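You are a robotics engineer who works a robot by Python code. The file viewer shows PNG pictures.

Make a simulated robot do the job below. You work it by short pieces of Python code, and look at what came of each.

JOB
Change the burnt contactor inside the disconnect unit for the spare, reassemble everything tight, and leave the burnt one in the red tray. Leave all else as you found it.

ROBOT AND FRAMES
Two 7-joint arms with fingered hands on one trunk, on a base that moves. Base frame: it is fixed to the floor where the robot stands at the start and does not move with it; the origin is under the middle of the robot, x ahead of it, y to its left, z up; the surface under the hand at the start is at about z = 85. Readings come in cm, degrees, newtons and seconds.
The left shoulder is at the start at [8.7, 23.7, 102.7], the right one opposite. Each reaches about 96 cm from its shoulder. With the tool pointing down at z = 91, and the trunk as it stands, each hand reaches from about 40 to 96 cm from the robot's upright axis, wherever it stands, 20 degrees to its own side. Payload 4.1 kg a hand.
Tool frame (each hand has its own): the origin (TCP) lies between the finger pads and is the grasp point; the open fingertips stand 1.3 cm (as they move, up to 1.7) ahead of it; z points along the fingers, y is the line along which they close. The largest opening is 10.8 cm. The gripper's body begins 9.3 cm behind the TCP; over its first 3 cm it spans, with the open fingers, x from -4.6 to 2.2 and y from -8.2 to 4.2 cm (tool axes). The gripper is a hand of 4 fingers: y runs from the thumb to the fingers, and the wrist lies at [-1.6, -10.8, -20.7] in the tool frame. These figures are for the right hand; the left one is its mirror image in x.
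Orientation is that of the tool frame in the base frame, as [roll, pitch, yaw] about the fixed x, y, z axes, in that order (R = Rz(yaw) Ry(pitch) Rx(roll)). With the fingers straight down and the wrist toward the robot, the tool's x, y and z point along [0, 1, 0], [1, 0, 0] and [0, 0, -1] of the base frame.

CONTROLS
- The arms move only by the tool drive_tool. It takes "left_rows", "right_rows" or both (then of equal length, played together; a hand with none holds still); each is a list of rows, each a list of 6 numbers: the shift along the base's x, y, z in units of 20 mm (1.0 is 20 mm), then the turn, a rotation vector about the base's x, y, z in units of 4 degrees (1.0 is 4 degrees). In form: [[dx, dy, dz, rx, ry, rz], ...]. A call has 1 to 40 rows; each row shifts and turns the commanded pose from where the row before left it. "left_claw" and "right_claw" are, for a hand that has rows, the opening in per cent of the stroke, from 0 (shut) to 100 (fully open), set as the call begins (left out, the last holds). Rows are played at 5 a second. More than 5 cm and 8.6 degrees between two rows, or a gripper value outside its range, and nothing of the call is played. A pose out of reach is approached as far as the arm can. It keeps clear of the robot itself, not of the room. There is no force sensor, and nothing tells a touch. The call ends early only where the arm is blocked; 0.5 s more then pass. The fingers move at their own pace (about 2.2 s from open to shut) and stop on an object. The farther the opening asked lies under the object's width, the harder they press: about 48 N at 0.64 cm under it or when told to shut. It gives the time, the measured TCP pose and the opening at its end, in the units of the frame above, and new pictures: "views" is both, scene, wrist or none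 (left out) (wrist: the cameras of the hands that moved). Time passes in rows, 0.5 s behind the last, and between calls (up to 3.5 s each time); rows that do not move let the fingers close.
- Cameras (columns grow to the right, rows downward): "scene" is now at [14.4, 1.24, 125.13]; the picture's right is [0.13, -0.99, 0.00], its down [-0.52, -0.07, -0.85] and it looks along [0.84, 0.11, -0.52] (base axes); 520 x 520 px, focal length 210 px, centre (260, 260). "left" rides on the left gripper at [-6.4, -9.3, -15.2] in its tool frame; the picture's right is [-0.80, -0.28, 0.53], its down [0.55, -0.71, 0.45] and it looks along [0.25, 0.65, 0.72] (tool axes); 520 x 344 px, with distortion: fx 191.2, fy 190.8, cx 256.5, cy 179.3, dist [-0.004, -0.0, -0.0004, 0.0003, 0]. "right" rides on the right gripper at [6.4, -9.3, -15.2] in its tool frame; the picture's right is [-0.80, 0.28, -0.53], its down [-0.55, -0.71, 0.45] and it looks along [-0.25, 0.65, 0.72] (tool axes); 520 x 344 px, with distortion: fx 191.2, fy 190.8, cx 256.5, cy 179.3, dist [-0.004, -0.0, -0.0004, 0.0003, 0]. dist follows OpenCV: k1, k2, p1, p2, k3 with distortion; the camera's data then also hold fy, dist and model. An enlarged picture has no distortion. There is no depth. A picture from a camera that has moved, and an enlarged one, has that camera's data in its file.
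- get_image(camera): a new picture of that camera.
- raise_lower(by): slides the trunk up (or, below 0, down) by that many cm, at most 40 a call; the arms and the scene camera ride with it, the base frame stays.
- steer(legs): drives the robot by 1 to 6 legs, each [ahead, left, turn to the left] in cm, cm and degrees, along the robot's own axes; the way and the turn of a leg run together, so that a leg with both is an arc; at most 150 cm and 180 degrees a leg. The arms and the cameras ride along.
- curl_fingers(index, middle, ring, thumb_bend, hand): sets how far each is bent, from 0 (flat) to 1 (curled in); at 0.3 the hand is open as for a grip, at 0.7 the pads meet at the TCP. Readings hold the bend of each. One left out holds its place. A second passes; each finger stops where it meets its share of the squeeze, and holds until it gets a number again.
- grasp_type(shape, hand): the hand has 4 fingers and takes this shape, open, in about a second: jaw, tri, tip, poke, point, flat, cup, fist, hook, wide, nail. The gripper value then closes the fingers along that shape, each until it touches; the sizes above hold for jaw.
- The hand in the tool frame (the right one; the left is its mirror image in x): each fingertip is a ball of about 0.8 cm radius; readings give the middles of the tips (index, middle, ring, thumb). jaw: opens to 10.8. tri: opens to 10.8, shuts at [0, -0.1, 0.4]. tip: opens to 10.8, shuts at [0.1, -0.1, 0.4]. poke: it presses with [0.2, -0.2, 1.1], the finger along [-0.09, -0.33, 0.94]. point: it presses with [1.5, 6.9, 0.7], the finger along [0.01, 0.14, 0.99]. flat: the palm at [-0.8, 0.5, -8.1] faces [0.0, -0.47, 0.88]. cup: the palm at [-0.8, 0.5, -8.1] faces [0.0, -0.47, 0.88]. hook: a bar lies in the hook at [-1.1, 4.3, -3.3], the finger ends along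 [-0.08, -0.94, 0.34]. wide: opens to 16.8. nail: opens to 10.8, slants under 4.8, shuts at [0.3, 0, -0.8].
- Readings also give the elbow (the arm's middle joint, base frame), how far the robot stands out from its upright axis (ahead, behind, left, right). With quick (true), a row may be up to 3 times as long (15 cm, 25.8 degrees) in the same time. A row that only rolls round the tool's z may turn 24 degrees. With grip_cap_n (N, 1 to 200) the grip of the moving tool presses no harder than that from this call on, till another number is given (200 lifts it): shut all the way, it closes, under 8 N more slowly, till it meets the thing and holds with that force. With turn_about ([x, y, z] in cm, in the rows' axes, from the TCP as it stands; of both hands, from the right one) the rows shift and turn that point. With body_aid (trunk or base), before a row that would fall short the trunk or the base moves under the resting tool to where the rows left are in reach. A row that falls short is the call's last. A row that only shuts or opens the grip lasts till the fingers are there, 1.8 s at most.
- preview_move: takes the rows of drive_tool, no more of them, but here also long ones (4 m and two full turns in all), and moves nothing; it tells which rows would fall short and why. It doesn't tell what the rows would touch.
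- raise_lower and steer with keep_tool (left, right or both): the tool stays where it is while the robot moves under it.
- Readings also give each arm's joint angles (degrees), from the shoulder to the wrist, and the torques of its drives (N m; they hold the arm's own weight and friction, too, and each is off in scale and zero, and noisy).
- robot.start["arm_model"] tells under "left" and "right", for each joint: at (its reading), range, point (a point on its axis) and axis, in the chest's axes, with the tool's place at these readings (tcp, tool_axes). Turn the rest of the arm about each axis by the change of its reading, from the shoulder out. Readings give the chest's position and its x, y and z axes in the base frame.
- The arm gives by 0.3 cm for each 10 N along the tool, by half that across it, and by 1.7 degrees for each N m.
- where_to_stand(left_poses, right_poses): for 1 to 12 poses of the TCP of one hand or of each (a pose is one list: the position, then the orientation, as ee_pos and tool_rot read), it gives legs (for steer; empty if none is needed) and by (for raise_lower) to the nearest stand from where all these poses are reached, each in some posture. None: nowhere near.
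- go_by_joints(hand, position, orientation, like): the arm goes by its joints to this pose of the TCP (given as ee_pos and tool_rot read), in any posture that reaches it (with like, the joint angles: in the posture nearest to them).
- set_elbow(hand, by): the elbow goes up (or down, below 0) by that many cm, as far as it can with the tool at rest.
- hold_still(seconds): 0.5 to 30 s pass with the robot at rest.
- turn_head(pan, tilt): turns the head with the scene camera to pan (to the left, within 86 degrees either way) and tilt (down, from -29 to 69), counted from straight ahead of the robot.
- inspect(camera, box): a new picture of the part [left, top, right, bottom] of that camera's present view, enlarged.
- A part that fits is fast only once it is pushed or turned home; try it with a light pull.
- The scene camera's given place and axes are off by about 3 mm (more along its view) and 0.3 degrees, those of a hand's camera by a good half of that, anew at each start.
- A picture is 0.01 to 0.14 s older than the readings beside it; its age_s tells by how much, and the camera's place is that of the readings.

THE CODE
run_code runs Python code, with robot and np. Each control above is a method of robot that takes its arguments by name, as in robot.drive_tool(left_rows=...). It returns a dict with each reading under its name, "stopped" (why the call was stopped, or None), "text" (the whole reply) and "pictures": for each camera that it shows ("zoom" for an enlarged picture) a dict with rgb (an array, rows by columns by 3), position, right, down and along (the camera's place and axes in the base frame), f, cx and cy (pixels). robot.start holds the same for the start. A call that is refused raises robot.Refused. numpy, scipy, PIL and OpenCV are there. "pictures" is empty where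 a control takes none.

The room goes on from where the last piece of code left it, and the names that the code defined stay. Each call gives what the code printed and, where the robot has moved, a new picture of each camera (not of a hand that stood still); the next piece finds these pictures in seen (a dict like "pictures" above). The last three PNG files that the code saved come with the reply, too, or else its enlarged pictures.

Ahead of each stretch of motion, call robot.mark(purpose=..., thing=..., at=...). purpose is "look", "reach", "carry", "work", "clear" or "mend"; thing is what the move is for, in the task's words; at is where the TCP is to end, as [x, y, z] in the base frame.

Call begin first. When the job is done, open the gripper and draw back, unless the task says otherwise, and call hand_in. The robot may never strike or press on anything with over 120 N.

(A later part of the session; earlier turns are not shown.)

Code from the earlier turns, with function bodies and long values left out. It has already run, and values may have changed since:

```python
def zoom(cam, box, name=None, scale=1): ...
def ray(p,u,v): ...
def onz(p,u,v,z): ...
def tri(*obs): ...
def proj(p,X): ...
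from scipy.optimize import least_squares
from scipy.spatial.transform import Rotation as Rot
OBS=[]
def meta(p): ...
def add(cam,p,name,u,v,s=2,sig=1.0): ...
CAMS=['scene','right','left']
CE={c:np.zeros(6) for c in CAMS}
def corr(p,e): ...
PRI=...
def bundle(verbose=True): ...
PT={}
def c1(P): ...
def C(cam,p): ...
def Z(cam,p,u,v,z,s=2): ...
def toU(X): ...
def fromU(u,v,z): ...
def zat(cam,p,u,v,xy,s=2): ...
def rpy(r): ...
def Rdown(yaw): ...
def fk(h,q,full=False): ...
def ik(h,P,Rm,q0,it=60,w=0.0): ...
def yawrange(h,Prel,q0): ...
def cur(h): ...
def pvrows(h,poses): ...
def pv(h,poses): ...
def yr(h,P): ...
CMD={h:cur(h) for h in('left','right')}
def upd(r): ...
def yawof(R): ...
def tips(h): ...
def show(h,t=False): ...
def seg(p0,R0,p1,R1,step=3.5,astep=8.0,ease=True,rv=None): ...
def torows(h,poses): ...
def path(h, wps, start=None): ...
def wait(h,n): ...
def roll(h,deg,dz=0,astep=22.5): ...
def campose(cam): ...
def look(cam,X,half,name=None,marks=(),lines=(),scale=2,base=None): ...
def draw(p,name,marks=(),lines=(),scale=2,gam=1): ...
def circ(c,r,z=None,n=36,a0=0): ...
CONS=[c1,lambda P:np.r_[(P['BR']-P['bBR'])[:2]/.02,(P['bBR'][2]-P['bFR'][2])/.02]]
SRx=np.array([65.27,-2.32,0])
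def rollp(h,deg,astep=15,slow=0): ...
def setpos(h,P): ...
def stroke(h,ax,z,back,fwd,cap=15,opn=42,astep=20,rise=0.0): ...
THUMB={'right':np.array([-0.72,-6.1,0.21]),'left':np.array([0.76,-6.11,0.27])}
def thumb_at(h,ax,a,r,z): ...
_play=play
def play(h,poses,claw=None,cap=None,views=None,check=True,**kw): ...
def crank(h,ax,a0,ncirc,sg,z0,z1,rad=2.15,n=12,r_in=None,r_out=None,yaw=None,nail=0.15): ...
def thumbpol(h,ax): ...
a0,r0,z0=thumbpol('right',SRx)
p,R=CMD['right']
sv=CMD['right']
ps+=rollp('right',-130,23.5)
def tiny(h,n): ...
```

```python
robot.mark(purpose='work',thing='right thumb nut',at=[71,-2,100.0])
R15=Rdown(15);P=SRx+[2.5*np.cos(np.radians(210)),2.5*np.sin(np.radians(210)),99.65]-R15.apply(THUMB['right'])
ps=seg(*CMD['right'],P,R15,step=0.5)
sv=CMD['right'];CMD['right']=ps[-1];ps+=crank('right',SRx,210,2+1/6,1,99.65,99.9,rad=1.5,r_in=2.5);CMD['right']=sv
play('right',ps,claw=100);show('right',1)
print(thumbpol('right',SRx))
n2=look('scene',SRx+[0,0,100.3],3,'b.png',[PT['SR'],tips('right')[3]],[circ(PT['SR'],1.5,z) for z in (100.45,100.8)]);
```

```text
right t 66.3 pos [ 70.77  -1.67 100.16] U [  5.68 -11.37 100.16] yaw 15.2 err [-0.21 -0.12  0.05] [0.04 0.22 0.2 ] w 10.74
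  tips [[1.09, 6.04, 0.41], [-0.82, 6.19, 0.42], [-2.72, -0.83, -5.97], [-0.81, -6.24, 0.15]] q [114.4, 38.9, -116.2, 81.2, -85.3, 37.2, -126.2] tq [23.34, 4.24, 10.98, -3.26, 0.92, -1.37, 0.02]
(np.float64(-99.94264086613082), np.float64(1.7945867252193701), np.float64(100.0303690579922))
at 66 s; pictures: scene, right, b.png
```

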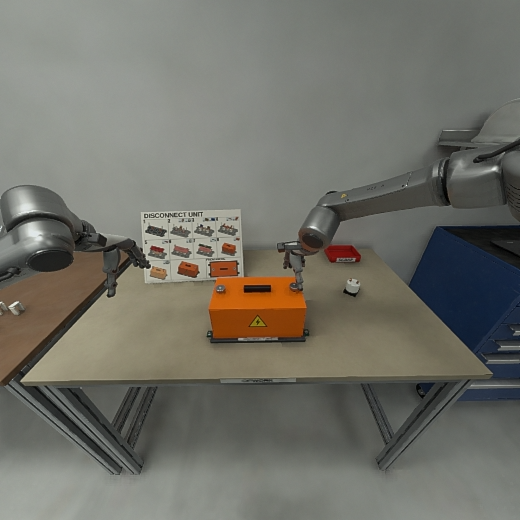

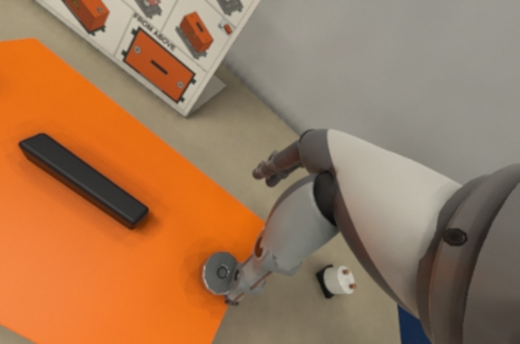

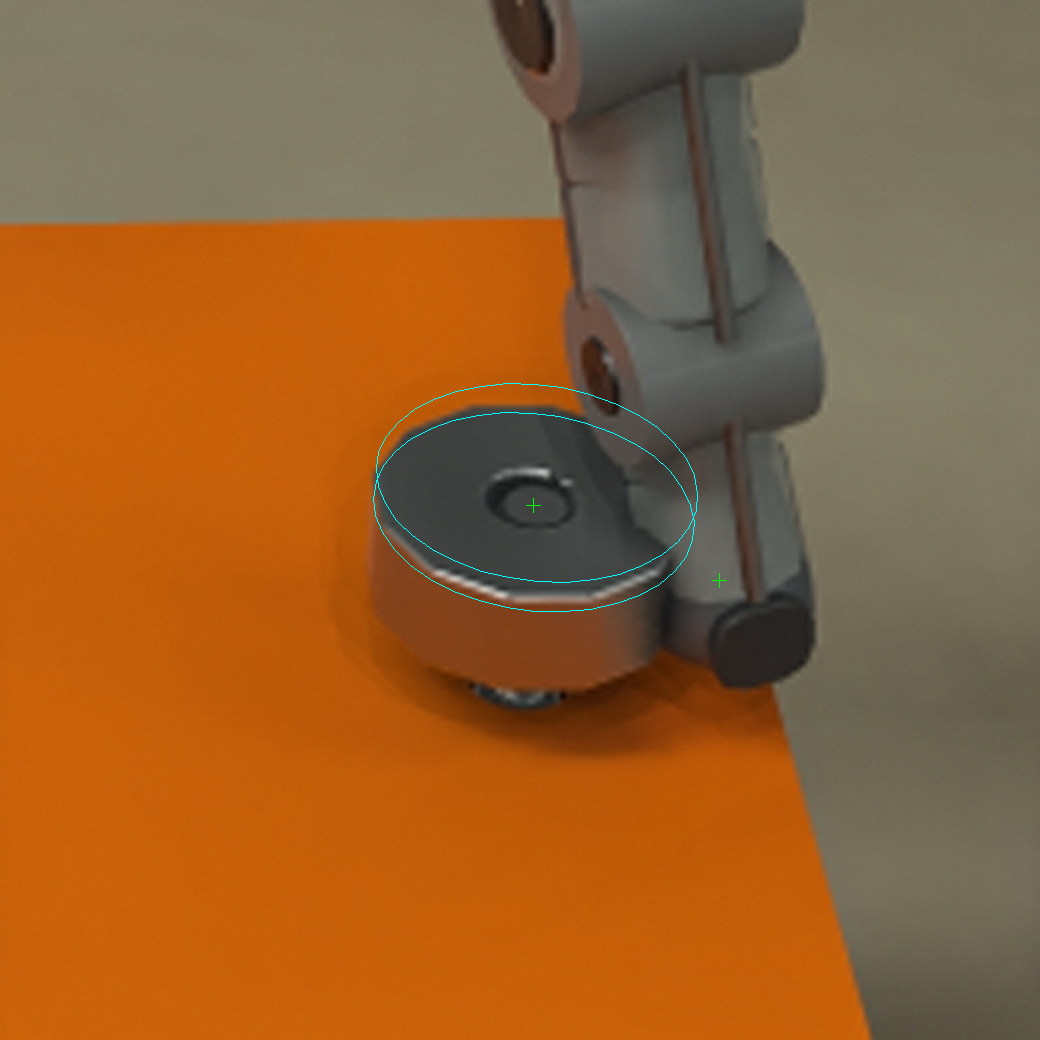

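```python
play('right',crank('right',SRx,270,3,1,99.85,100.05,rad=1.55));show('right',1)
print(thumbpol('right',SRx))
n2=look('scene',SRx+[0,0,100.3],3,'b.png',[PT['SR'],tips('right')[3]],[circ(PT['SR'],1.5,z) for z in (100.58,101.0)]);
n1=look('right',SRx+[0,0,100.5],3,'a.png')
```

```text
right t 74.1 pos [ 70.94  -1.74 100.25] U [  5.84 -11.46 100.25] yaw 15.2 err [-0.04 -0.14 -0.01] [0.02 0.32 0.2 ] w 10.8
  tips [[1.09, 6.04, 0.41], [-0.82, 6.19, 0.42], [-2.72, -0.83, -5.97], [-0.7, -6.04, 0.31]] q [114.3, 38.9, -116.2, 80.8, -84.8, 37.2, -126.9] tq [23.55, 4.45, 10.47, -3.53, 0.96, -1.19, 0.14]
(np.float64(-89.20774694505607), np.float64(1.679228698827754), np.float64(99.9704081650714))
at 74 s; pictures: scene, b.png, a.png
```

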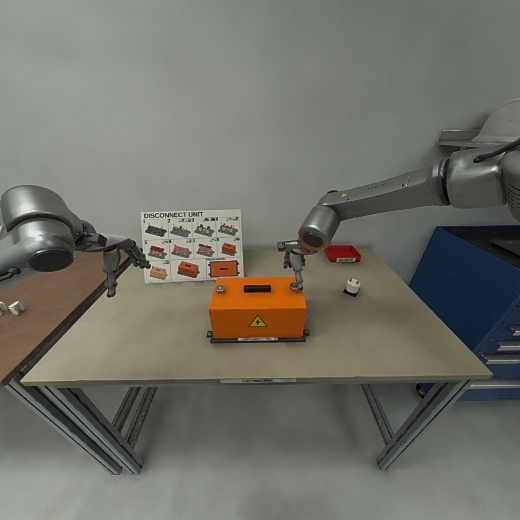

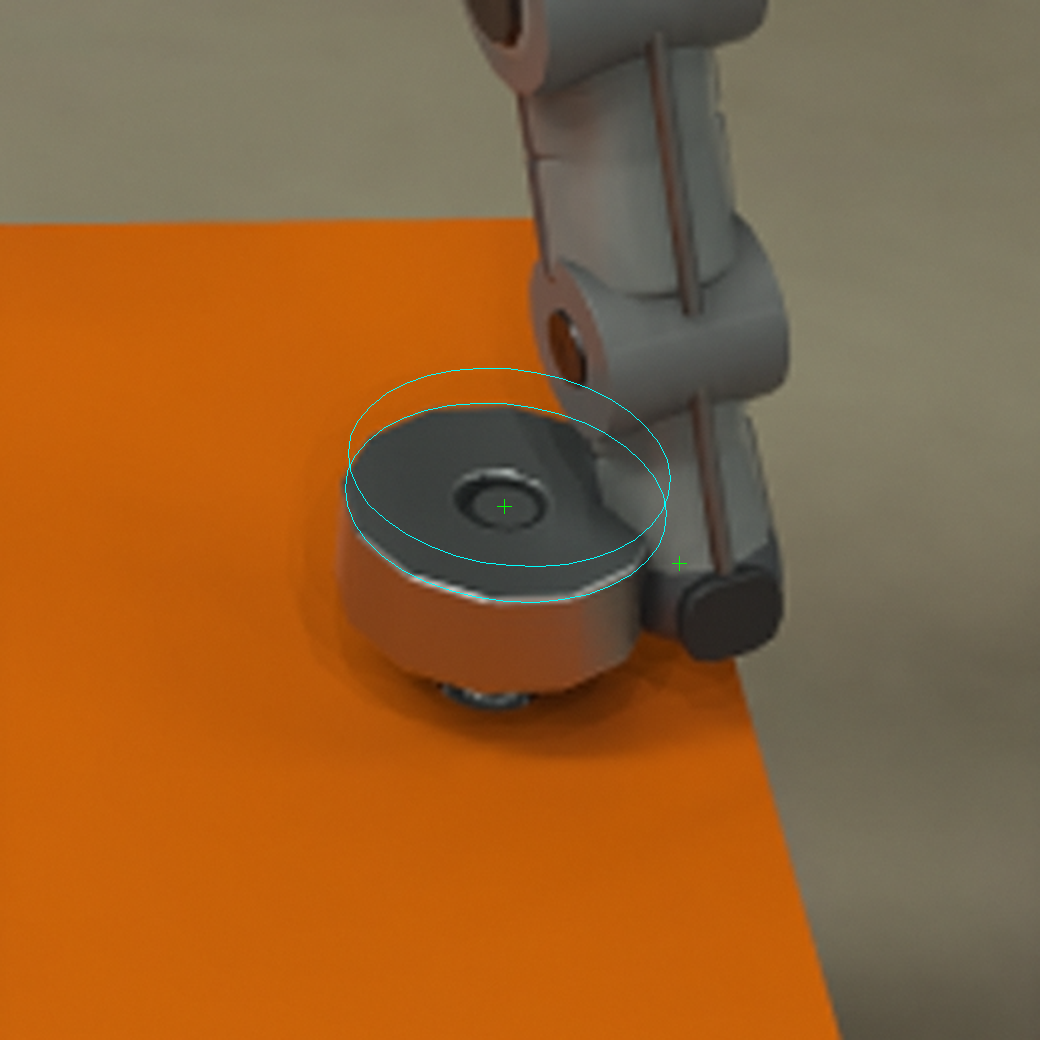

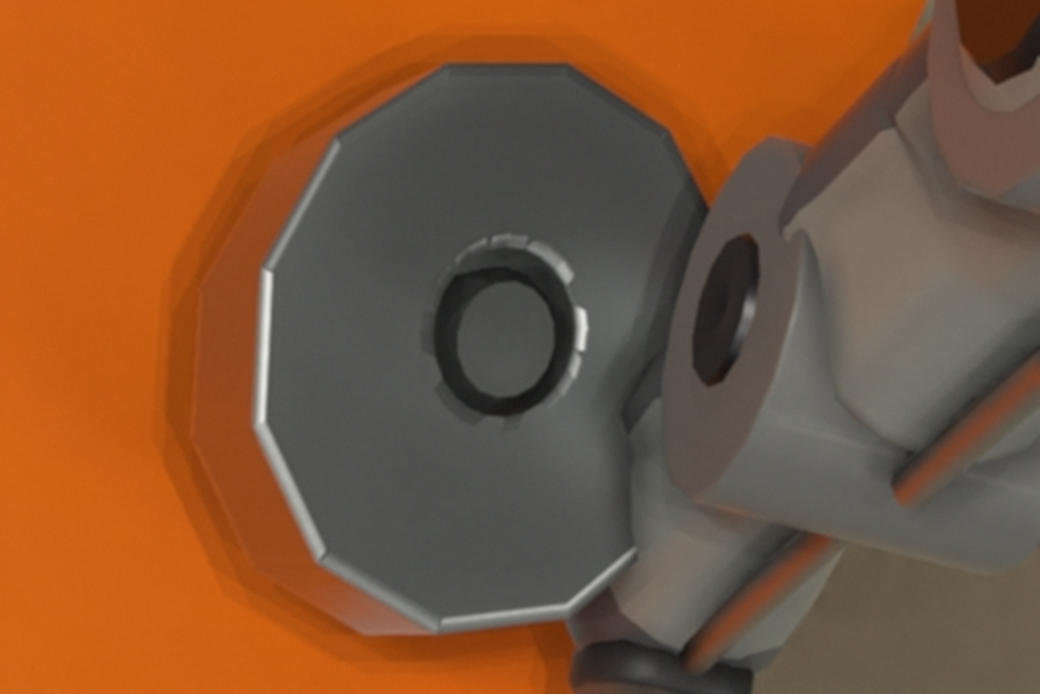

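```python
cs=[(258,426),(267,269),(334,140),(444,64),(568,64),(668,130),(567,611),(439,631),(321,557)]
def fitpoly(cam,p,cs,z,n=12):
    P=np.array([Z(cam,p,u,v,z) for u,v in cs])[:,:2]
    s=least_squares(lambda x:np.linalg.norm(P-x[:2],axis=1)-x[2],[*P.mean(0),1.5]).x
    a=np.arctan2(*(P-s[:2])[:,::-1].T);return s,np.degrees(np.angle(np.exp(1j*n*a).mean()))/n
s,a=fitpoly('right',n1,cs,100.57);print(s,a)
yg=a+15+30*round((15-a-15)/30);print('grip yaw',yg)
robot.mark(purpose='reach',thing='right thumb nut',at=[65.27,-2.32,100.45])
p,R=CMD['right']
play('right',path('right',[(p+[-1.2,-1.2,0.1],None,1.7),(SRx+[0,0,100.45],yg,1.3)]),claw=40);show('right')
play('right',wait('right',1),claw=0,cap=12);show('right',1)
robot.mark(purpose='work',thing='right thumb nut',at=[65.27,-2.32,101.2])
play('right',path('right',[(SRx+[0,0,101.1],None,0.3)]));show('right',1)
n2=look('scene',SRx+[0,0,100.3],3,'b.png',[PT['SR']],[circ(PT['SR'],1.5,z) for z in (100.57,101.2)]);
```

```text
[65.23 -2.17  1.48] -3.9544269115788686
grip yaw 11.045573088421131
right t 75.7 pos [ 65.07  -2.4  100.27] U [ -0.07 -11.29 100.27] yaw 10.7 err [-0.2  -0.08 -0.18] [-0.02  0.1  -0.35] w 4.52
right t 77.4 pos [ 65.11  -2.4  100.29] U [ -0.03 -11.29 100.29] yaw 10.9 err [-0.16 -0.08 -0.16] [-0.1  -0.02 -0.15] w 2.25
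  tips [[0.91, 1.81, 0.54], [-1.03, 1.86, 0.38], [-2.75, -0.7, -6.4], [-0.12, -1.94, 0.32]] q [121.7, 40.3, -120.6, 94.2, -93.4, 38.0, -106.8] tq [21.62, 5.54, 8.41, -2.85, 0.45, -0.1, -0.16]
right t 78.7 pos [ 65.14  -2.52 101.05] U [ -0.02 -11.41 101.05] yaw 10.9 err [-0.13 -0.2  -0.05] [-0.22  0.06 -0.15] w 2.16
  tips [[0.91, 1.81, 0.54], [-0.89, 1.69, 0.33], [-2.7, -0.43, -7.08], [-0.12, -1.94, 0.32]] q [122.1, 40.6, -120.2, 94.0, -92.3, 38.6, -107.9] tq [22.7, 4.53, 9.54, -3.18, 0.73, -0.59, -0.2]
at 79 s; pictures: scene, right, b.png
```

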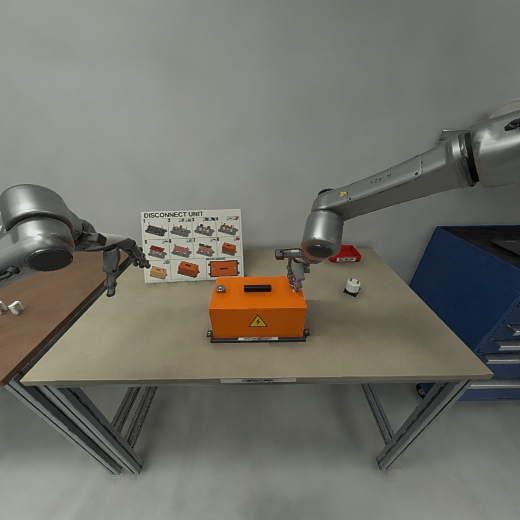

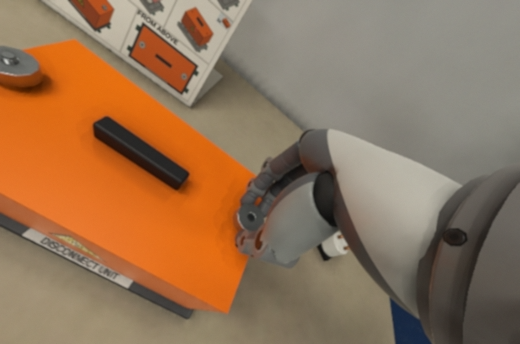

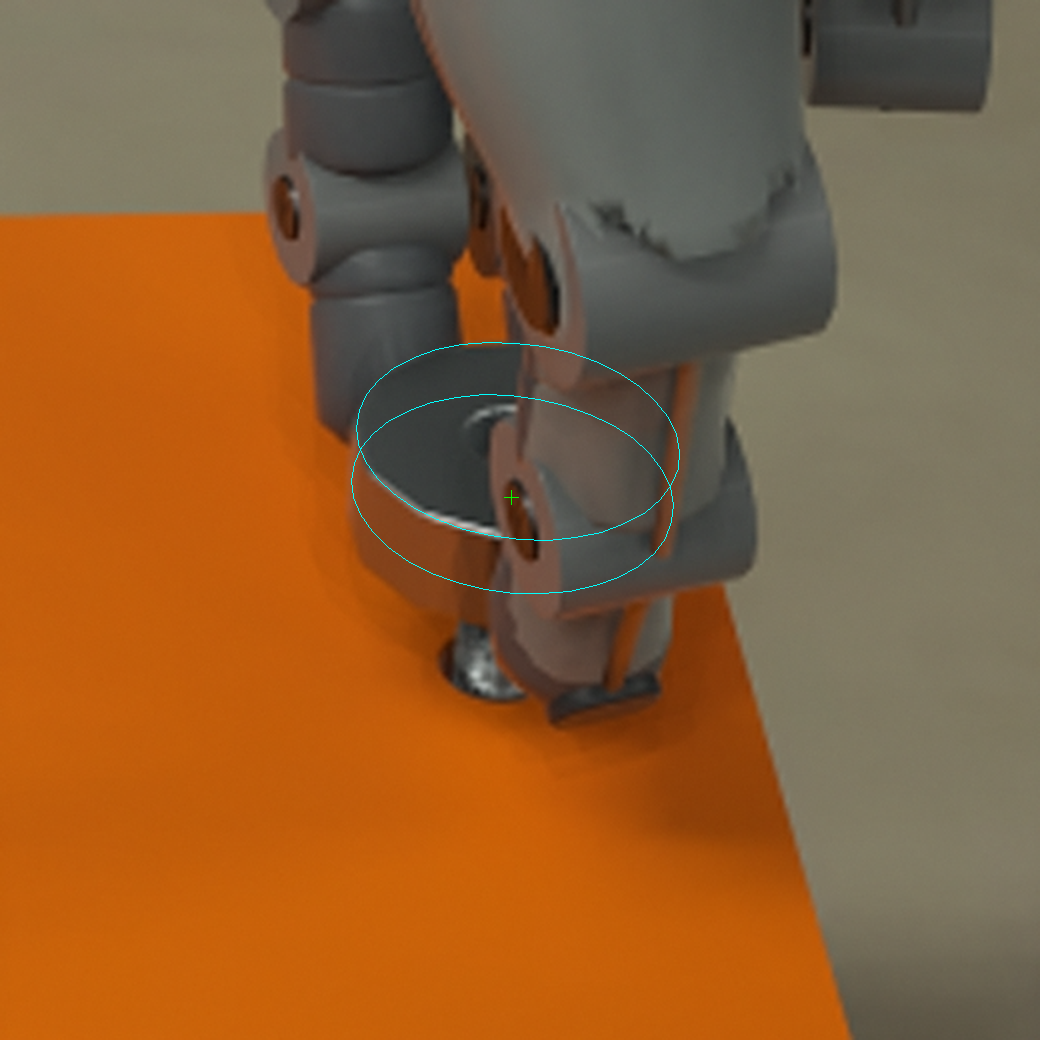

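```python
O=(PT['SL']+PT['SR'])/2;e=PT['SL']-PT['SR'];TH=np.arctan2(-e[0],e[1]);print(O,np.degrees(TH))
U=np.array([np.cos(TH),np.sin(TH),0]);V=np.array([-np.sin(TH),np.cos(TH),0]);YU=np.degrees(TH)
def spline(h,wps,vmax=3.2,astep=7.5,vend=0.8,vstart=1.0,rc=3.0,start=None):
    # flowing path through corner points (corners rounded by rc), speed ramps at both ends
    p0,R0=start or CMD[h];Ps=[np.array(p0,float)];Rs=[R0]
    for w in wps:
        Ps.append(np.array(w[0],float));y=w[1] if len(w)>1 else None
        Rs.append(Rs[-1] if y is None else (y if isinstance(y,Rot) else Rdown(y)))
    L=[max(np.linalg.norm(Ps[i+1]-Ps[i]),np.degrees((Rs[i+1]*Rs[i].inv()).magnitude())*vmax/astep,1e-6) for i in range(len(Ps)-1)]
    S=np.r_[0,np.cumsum(L)]
    def raw(s):
        i=min(max(np.searchsorted(S,s,side='right')-1,0),len(L)-1);t=(s-S[i])/L[i]
        return Ps[i]+(Ps[i+1]-Ps[i])*t,Rot.from_rotvec((Rs[i+1]*Rs[i].inv()).as_rotvec()*t)*Rs[i]
    def at(s):
        p,R=raw(s)
        for i in range(1,len(S)-1):
            c=min(rc,L[i-1]/2,L[i]/2)
            if abs(s-S[i])<c:
                t=(s-S[i]+c)/(2*c);a=raw(S[i]-c)[0];b=raw(S[i]+c)[0];p=(1-t)**2*a+2*t*(1-t)*Ps[i]+t*t*b
        return p,R
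    ss=[];s=0
    while s<S[-1]-1e-6:
        v=min(vmax,np.sqrt(vstart**2+1.6*s),np.sqrt(vend**2+1.0*max(S[-1]-s-vend,0)));s+=v;ss.append(s)
    ss=np.array(ss)*S[-1]/ss[-1]
    return [at(s) for s in ss]
NR=fromU(5,-24,0)
robot.mark(purpose='carry',thing='right thumb nut',at=list(NR+[0,0,86.4]))
play('right',spline('right',[(SRx+[0,0,104.5],),(NR+[0,0,103],),(NR+[0,0,87.6],)],vstart=0.6,rc=2.0));show('right',1)
n1=look('right',cur('right')[0]-[0,0,.5],3.5,'a.png');n2=look('scene',cur('right')[0]-[0,0,.5],3.5,'b.png');
```

```text
[ 63.68   8.78 100.51] 8.183175423517714
right t 82.9 pos [ 72.   -14.14  87.73] U [  4.98 -23.87  87.73] yaw 10.9 err [-0.04  0.13  0.13] [-0.12  0.08 -0.15] w 2.18
  tips [[1.01, 1.85, 0.41], [-0.89, 1.69, 0.33], [-2.7, -0.43, -7.08], [-0.12, -1.94, 0.32]] q [104.5, 44.2, -124.6, 82.6, -100.1, 25.6, -116.5] tq [23.61, 5.33, 8.4, -3.3, 0.31, -0.35, -0.41]
at 83 s; pictures: scene, right, a.png, b.png
```

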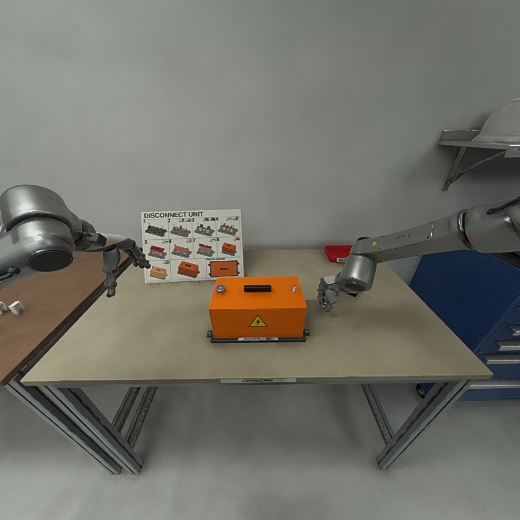

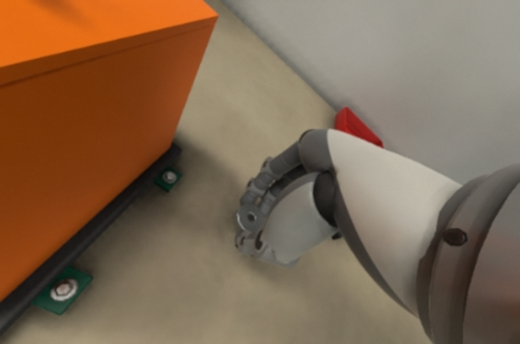

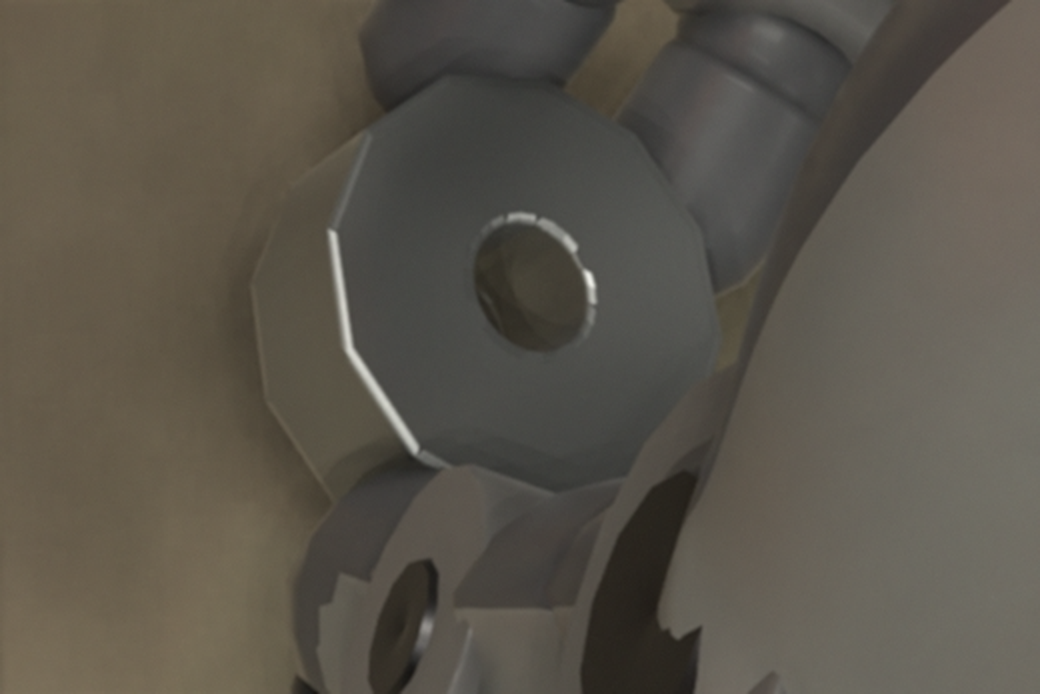

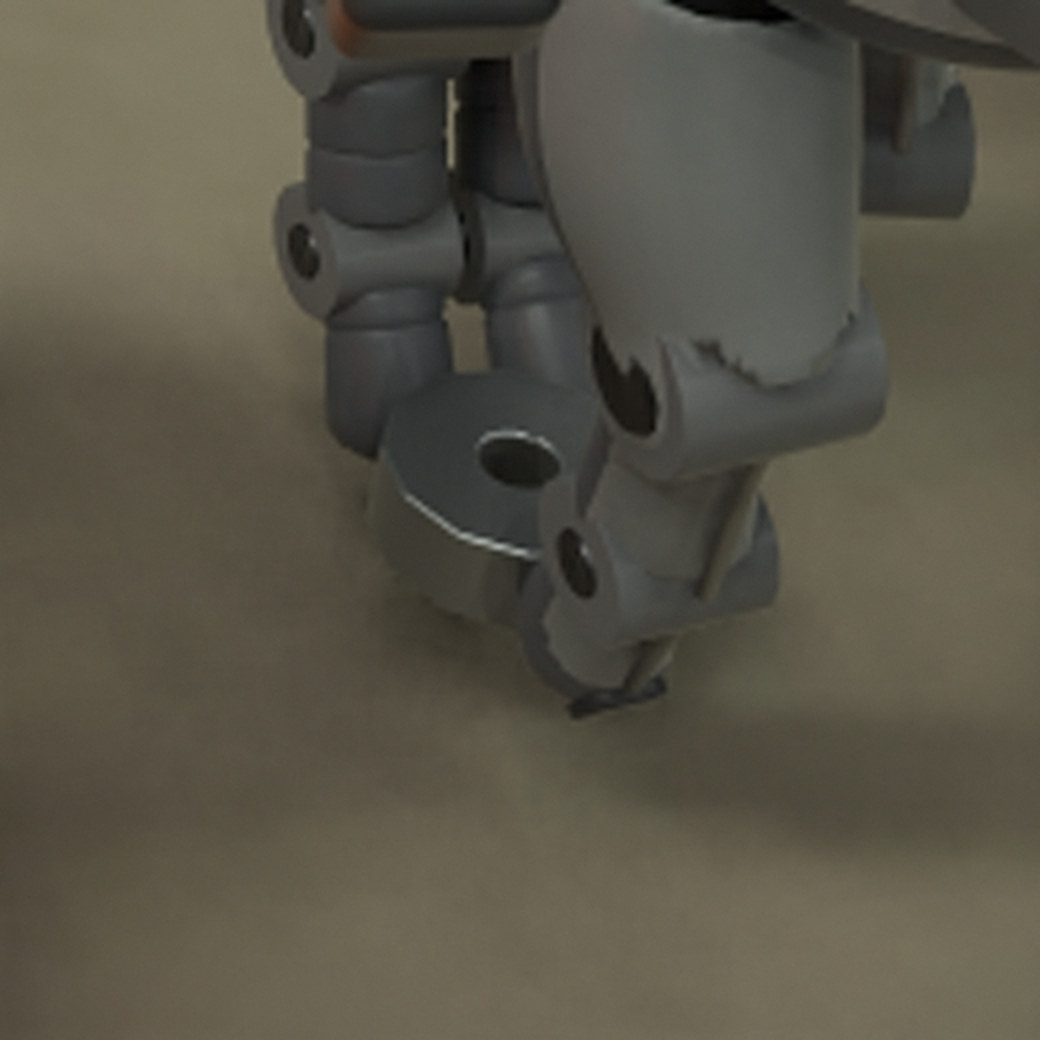

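```python
k1=look('right',PT['scFR'],2.5,'a.png',[PT['scFR']]);
play('right',path('right',[(NR+[0,0,86.3],None,0.45)]));show('right',1)
robot.mark(purpose='clear',thing='right thumb nut',at=list(NR+[0,0,92]))
play('right',wait('right',1),claw=42);show('right')
play('right',spline('right',[(NR+[0,0,93],)]));show('right')
n1=look('right',NR+[0,0,86.3],3.5,'b.png',[],[circ(NR,1.5,z) for z in(86.15,86.65)]);n2=look('scene',NR+[0,0,86.3],3.5,'c.png',[],[circ(NR,1.5,z) for z in(86.15,86.65)]);
```

```text
right t 84.2 pos [ 72.05 -14.1   86.38] U [  5.03 -23.84  86.38] yaw 10.9 err [0.01 0.17 0.08] [-0.12  0.08 -0.15] w 2.19
  tips [[1.01, 1.85, 0.41], [-0.89, 1.69, 0.33], [-2.7, -0.43, -7.08], [-0.12, -1.94, 0.32]] q [103.4, 43.6, -124.7, 82.1, -102.1, 25.2, -114.6] tq [24.43, 5.13, 8.12, -2.65, 0.38, -0.2, -0.35]
right t 85.8 pos [ 72.04 -14.1   86.41] U [  5.02 -23.83  86.41] yaw 10.9 err [-0.    0.17  0.11] [-0.12  0.08 -0.15] w 4.57
right t 87.2 pos [ 71.94 -14.1   93.22] U [  4.92 -23.82  93.22] yaw 10.9 err [-0.1   0.17  0.22] [-0.1  -0.02 -0.15] w 4.57
at 87 s; pictures: scene, right, a.png, b.png, c.png
```

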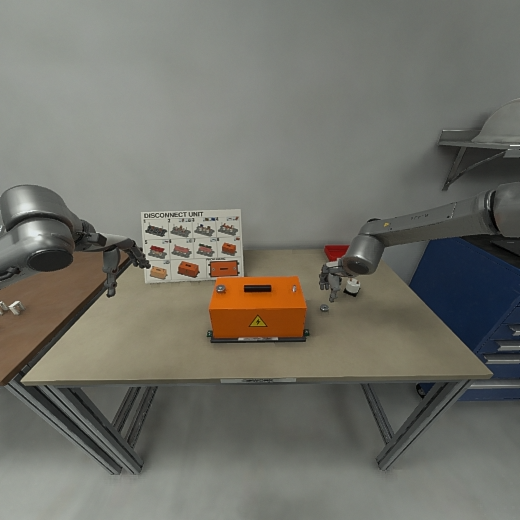

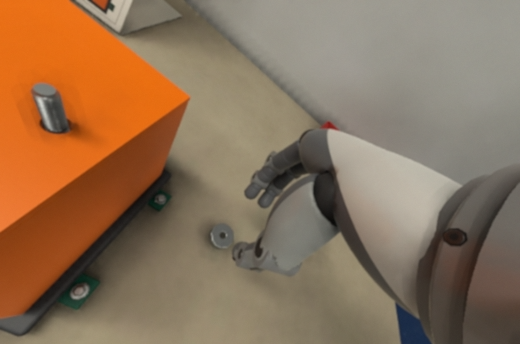

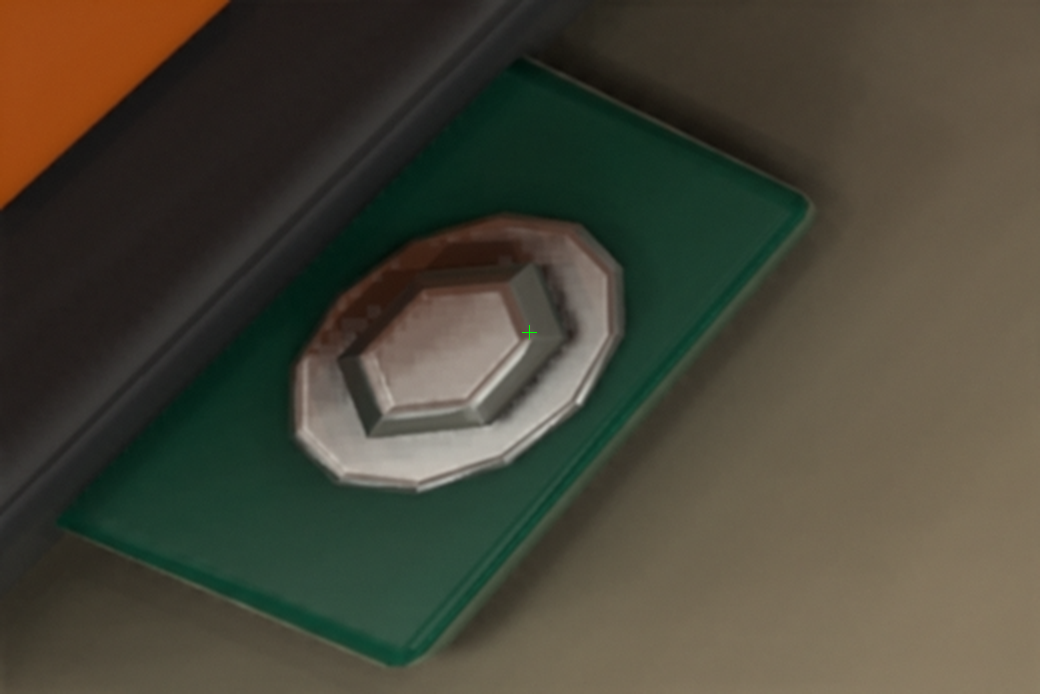

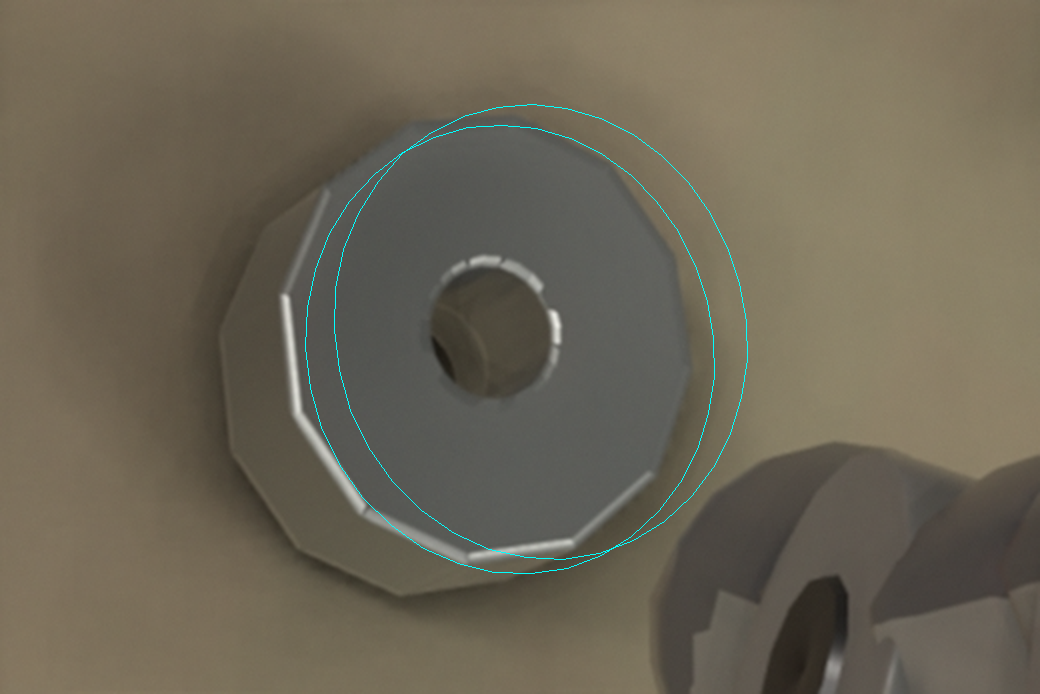

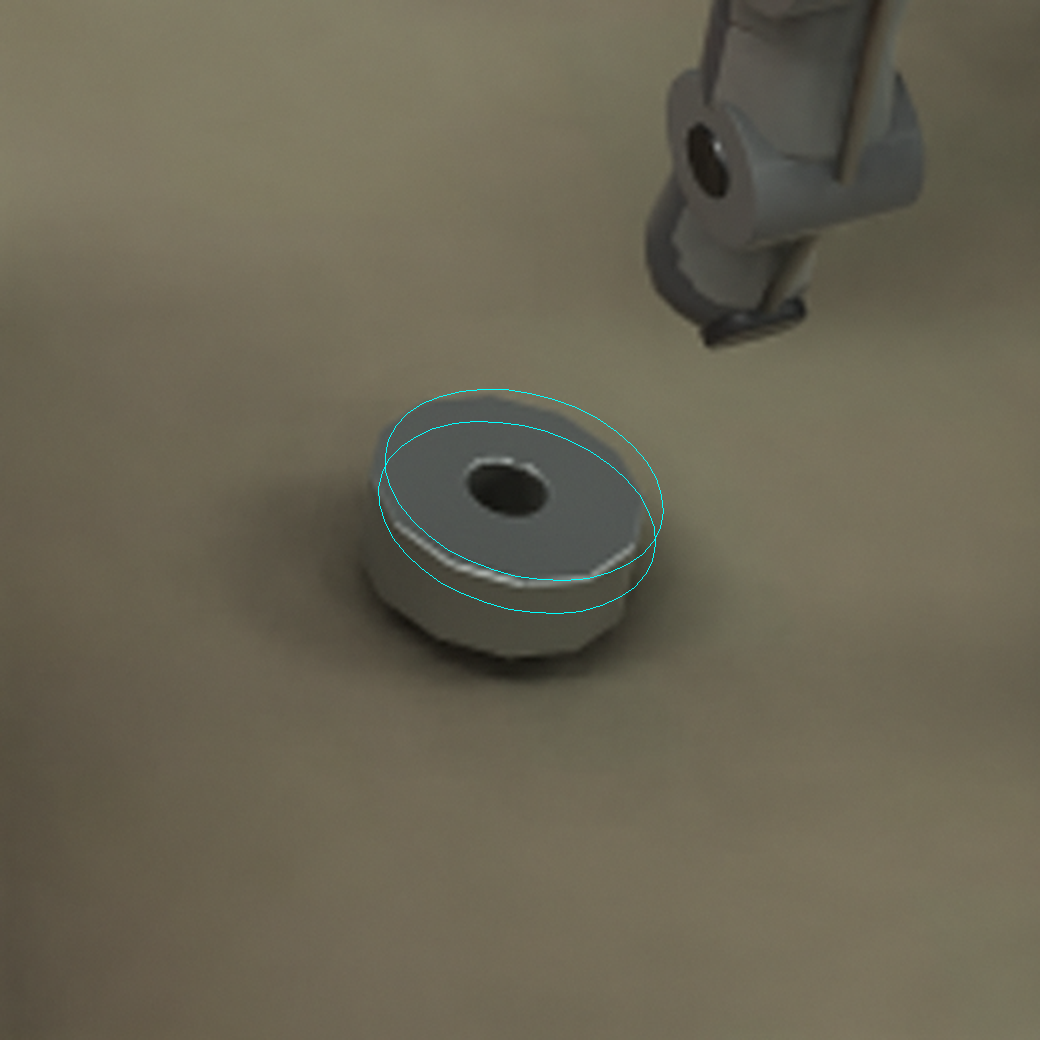

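```python
from scipy.sparse import lil_matrix
PP={'scene':np.array([.02]*3+[.02]*3),'right':np.array([.06]*3+[.1]*3),'left':np.array([.06]*3+[.1]*3)}
def pkey(c,p): return (c,)+tuple(np.round(p['position'],2))
PE={}
def bundle(verbose=True,only=None):
    names=sorted({o[2] for o in OBS});keys=sorted({pkey(o[0],o[1]) for o in OBS})
    x0=[CE[c] for c in CAMS]
    for n in names:
        ob=[(C(o[0],o[1]),o[3],o[4]) for o in OBS if o[2]==n]
        x0.append(PT[n] if n in PT else (tri(*ob)[0] if len(ob)>1 else onz(*ob[0],90)))
    x0+=[PE.get(k,np.zeros(6)) for k in keys];x0=np.concatenate(x0);k0=18+3*len(names)
    ci=np.array([CAMS.index(o[0]) for o in OBS]);ni=np.array([names.index(o[2]) for o in OBS]);ki=np.array([keys.index(pkey(o[0],o[1])) for o in OBS])
    R0=[];
    for o in OBS:
        R=np.stack([o[1]['right'],o[1]['down'],o[1]['along']],1);A,_,B=np.linalg.svd(R);R0.append(A@B)
    R0=np.array(R0);P0=np.array([o[1]['position'] for o in OBS]);F=np.array([o[1]['f'] for o in OBS]);Cc=np.array([[o[1]['cx'],o[1]['cy']] for o in OBS]);UV=np.array([[o[3],o[4]] for o in OBS]);SG=np.array([o[5] for o in OBS])
    pri=np.concatenate([PRI[c] for c in CAMS]);ppri=np.concatenate([PP[k[0]] for k in keys])
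    def res(x):
        e=x[:18].reshape(3,6)[ci]+x[k0:].reshape(-1,6)[ki];Pn=x[18:k0].reshape(-1,3)
        Xc=np.einsum('nji,nj->ni',R0,Pn[ni]-P0)-e[:,:3]
        Xc=Rot.from_rotvec(np.radians(e[:,3:])).inv().apply(Xc)
        sg=np.hypot(SG,0.015*F/np.abs(Xc[:,2]))
        r=((Cc+F[:,None]*Xc[:,:2]/Xc[:,2:]-UV)/sg[:,None]).ravel()
        P={n:Pn[i] for i,n in enumerate(names)}
        return np.concatenate([r,x[:18]/pri,x[k0:]/ppri]+[np.atleast_1d(f(P)) for f in CONS])
    s=least_squares(res,x0);x=s.x;sd=np.sqrt(np.diag(np.linalg.pinv(s.jac.T@s.jac)))
    for i,c in enumerate(CAMS): CE[c]=x[6*i:6*i+6]
    for i,n in enumerate(names): PT[n]=x[18+3*i:21+3*i]
    for i,k in enumerate(keys): PE[k]=x[k0+6*i:k0+6*i+6]
    if verbose:
        print('cost %.1f'%s.cost,'dof',len(s.fun)-len(x))
        for i,c in enumerate(CAMS): print(c,CE[c],sd[6*i:6*i+6])
        for i,n in enumerate(names):
            if only is None or n in only: print(n,PT[n],'U',toU(PT[n]),sd[18+3*i:21+3*i])
        for i,o in enumerate(OBS):
            if np.abs(s.fun[2*i:2*i+2]).max()>2.2: print('big',i,o[0],o[2],s.fun[2*i:2*i+2])
def C(cam,p): return corr(meta(p),CE[cam]+PE.get(pkey(cam,p),0))
add('right',k1,'scFR',443,349,sig=2);add('right',n1,'NR',489,331,sig=2);add('scene',n2,'NR',508,487,sig=2)
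k2=look('right',PT['SR'],2.0,'a.png',[PT['SR']]);k3=look('right',fromU(2,-14,88),10,'b.png',[PT[n] for n in ['scFR','scBR','bBR','bFR','BR']]);k4=look('right',PT['BR'],3,'c.png',[PT['BR']])
```

```text
at 87 s; pictures: a.png, b.png, c.png
```

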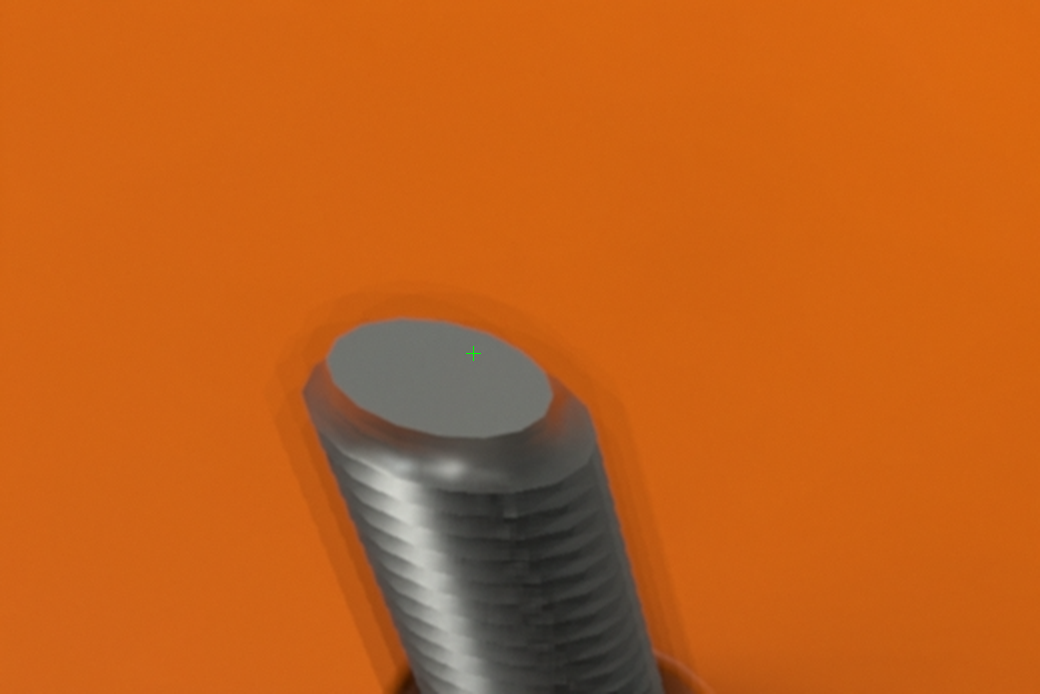

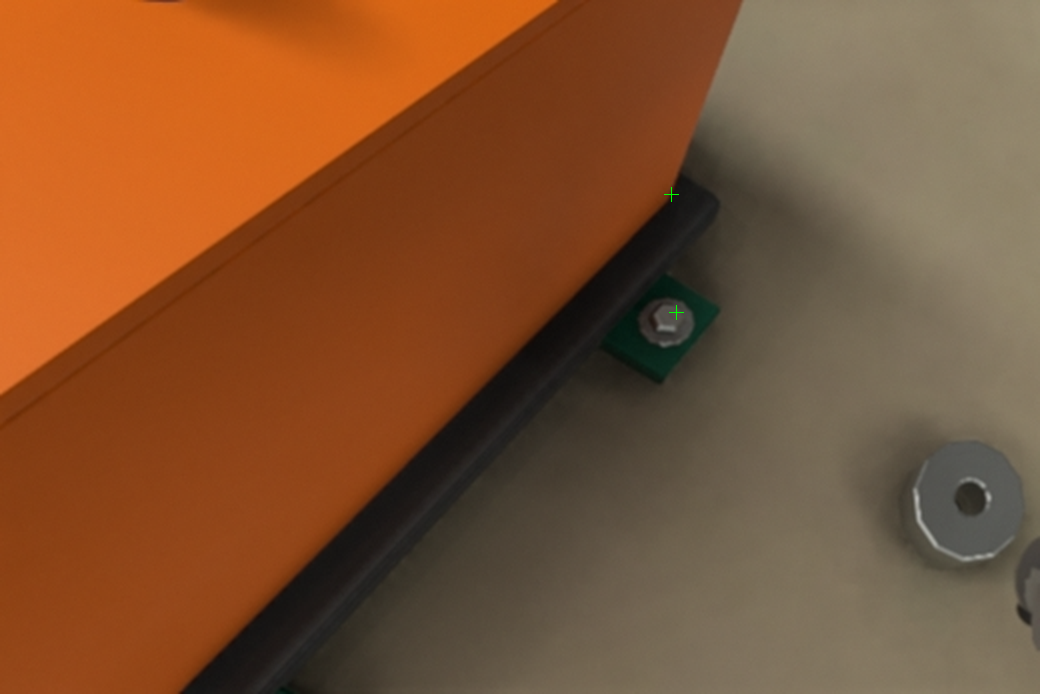

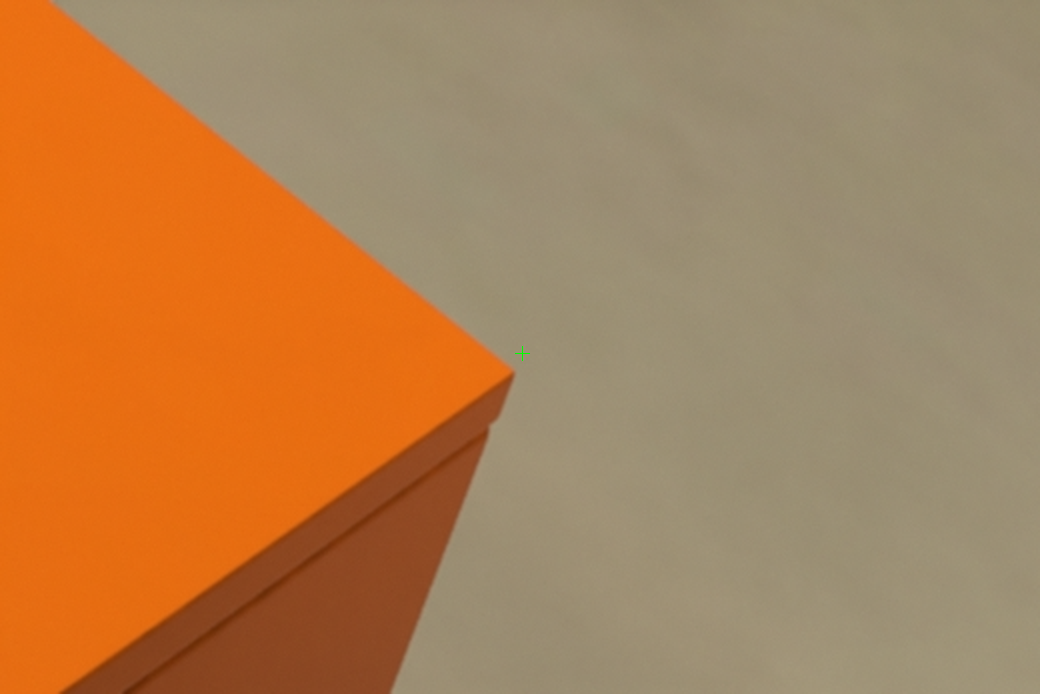

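```python
add('right',k2,'SR',440,378,sig=2);add('right',k3,'scBR',665,316);add('right',k3,'bBR',672,197,sig=1.5);add('right',k4,'BR',515,372)
bundle()
SLx=PT['SL']*[1,1,0];SRx=PT['SR']*[1,1,0]
print(pv('left',[(SLx+[0,0,103.5],Rdown(-60)),(SLx+[0,0,103.5],Rdown(-127)),(SLx+[0,0,100],Rdown(-127)),(SLx+[0,0,100],Rdown(-60)),(SLx+[0,0,100],Rdown(23)),(SLx+[0,0,100],Rdown(83))]))
robot.mark(purpose='reach',thing='left thumb nut',at=list(SLx+[0,0,100]))
upd(robot.grasp_type(shape='tri',hand='left'));CMD['left']=(np.array([53.68,40.58,107.79]),rpy([-179.8,0,90.1]))
play('left',spline('left',[(SLx+[0,0,105.5],-110),(SLx+[0,0,103.0],-127)]),claw=44);show('left',1)
h1=look('left',PT['SL'],4,'a.png',[PT['SL']],[circ(PT['SL'],1.5,100.06,12,8.1)])
h2=look('left',PT['SL'],14,'b.png',[PT[n] for n in ['FL','BL','scBL','scFL','bFL']])
```

```text
cost 16.1 dof 61
scene [-0.08 -0.01 -0.05  0.1  -0.4   0.23] [0.15 0.16 0.17 0.13 0.13 0.1 ]
right [ 0.04 -0.06  0.09  0.09  0.19 -0.11] [0.08 0.07 0.11 0.11 0.11 0.12]
left [-0.01 -0.02  0.14  0.05 -0.04  0.02] [0.11 0.11 0.14 0.14 0.13 0.14]
BL [69.01 23.27 98.44] U [ 7.34 13.59 98.44] [0.09 0.09 0.13]
BR [72.83 -3.62 98.43] U [  7.29 -13.57  98.43] [0.05 0.05 0.13]
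FL [54.36 21.19 98.44] U [-7.46 13.62 98.44] [0.09 0.09 0.13]
FR [58.17 -5.69 98.44] U [ -7.51 -13.53  98.44] [0.06 0.05 0.13]
NR [ 71.81 -13.97  86.7 ] U [  4.81 -23.67  86.7 ] [0.13 0.08 0.26]
SL [ 62.04  19.9  100.51] U [ -0.04  11.25 100.51] [0.08 0.08 0.13]
SR [ 65.19  -2.29 100.51] U [ -0.08 -11.17 100.51] [0.05 0.05 0.13]
bBR [72.83 -3.62 86.3 ] U [  7.3  -13.57  86.3 ] [0.05 0.05 0.16]
bFL [54.36 21.19 86.3 ] U [-7.46 13.62 86.3 ] [0.09 0.09 0.16]
bFR [58.17 -5.69 86.3 ] U [ -7.51 -13.53  86.3 ] [0.06 0.05 0.16]
scBL [66.24 24.86 86.  ] U [ 4.83 15.55 86.  ] [0.18 0.16 0.16]
scBR [70.72 -5.7  86.  ] U [  4.91 -15.34  86.  ] [0.06 0.06 0.16]
scFL [56.51 23.39 86.  ] U [-5.02 15.49 86.  ] [0.12 0.11 0.16]
scFR [60.83 -7.07 86.  ] U [ -5.07 -15.28  86.  ] [0.06 0.06 0.16]
(None, 'every row is in reach')
left t 93.4 pos [ 61.98  19.97 103.26] U [ -0.09  11.32 103.26] yaw -127.1 err [-0.06  0.07  0.26] [-0.54  0.28 -0.1 ] w 4.64
  tips [[-0.9, 3.11, 0.42], [0.97, 3.06, 0.43], [2.73, -0.66, -5.99], [0.34, -3.19, 0.3]] q [69.4, 50.7, -40.3, 87.0, 119.2, -103.2, -69.2] tq [23.33, 8.72, 8.94, 1.47, 0.1, 0.26, 0.1]
at 93 s; pictures: scene, left, a.png, b.png
```

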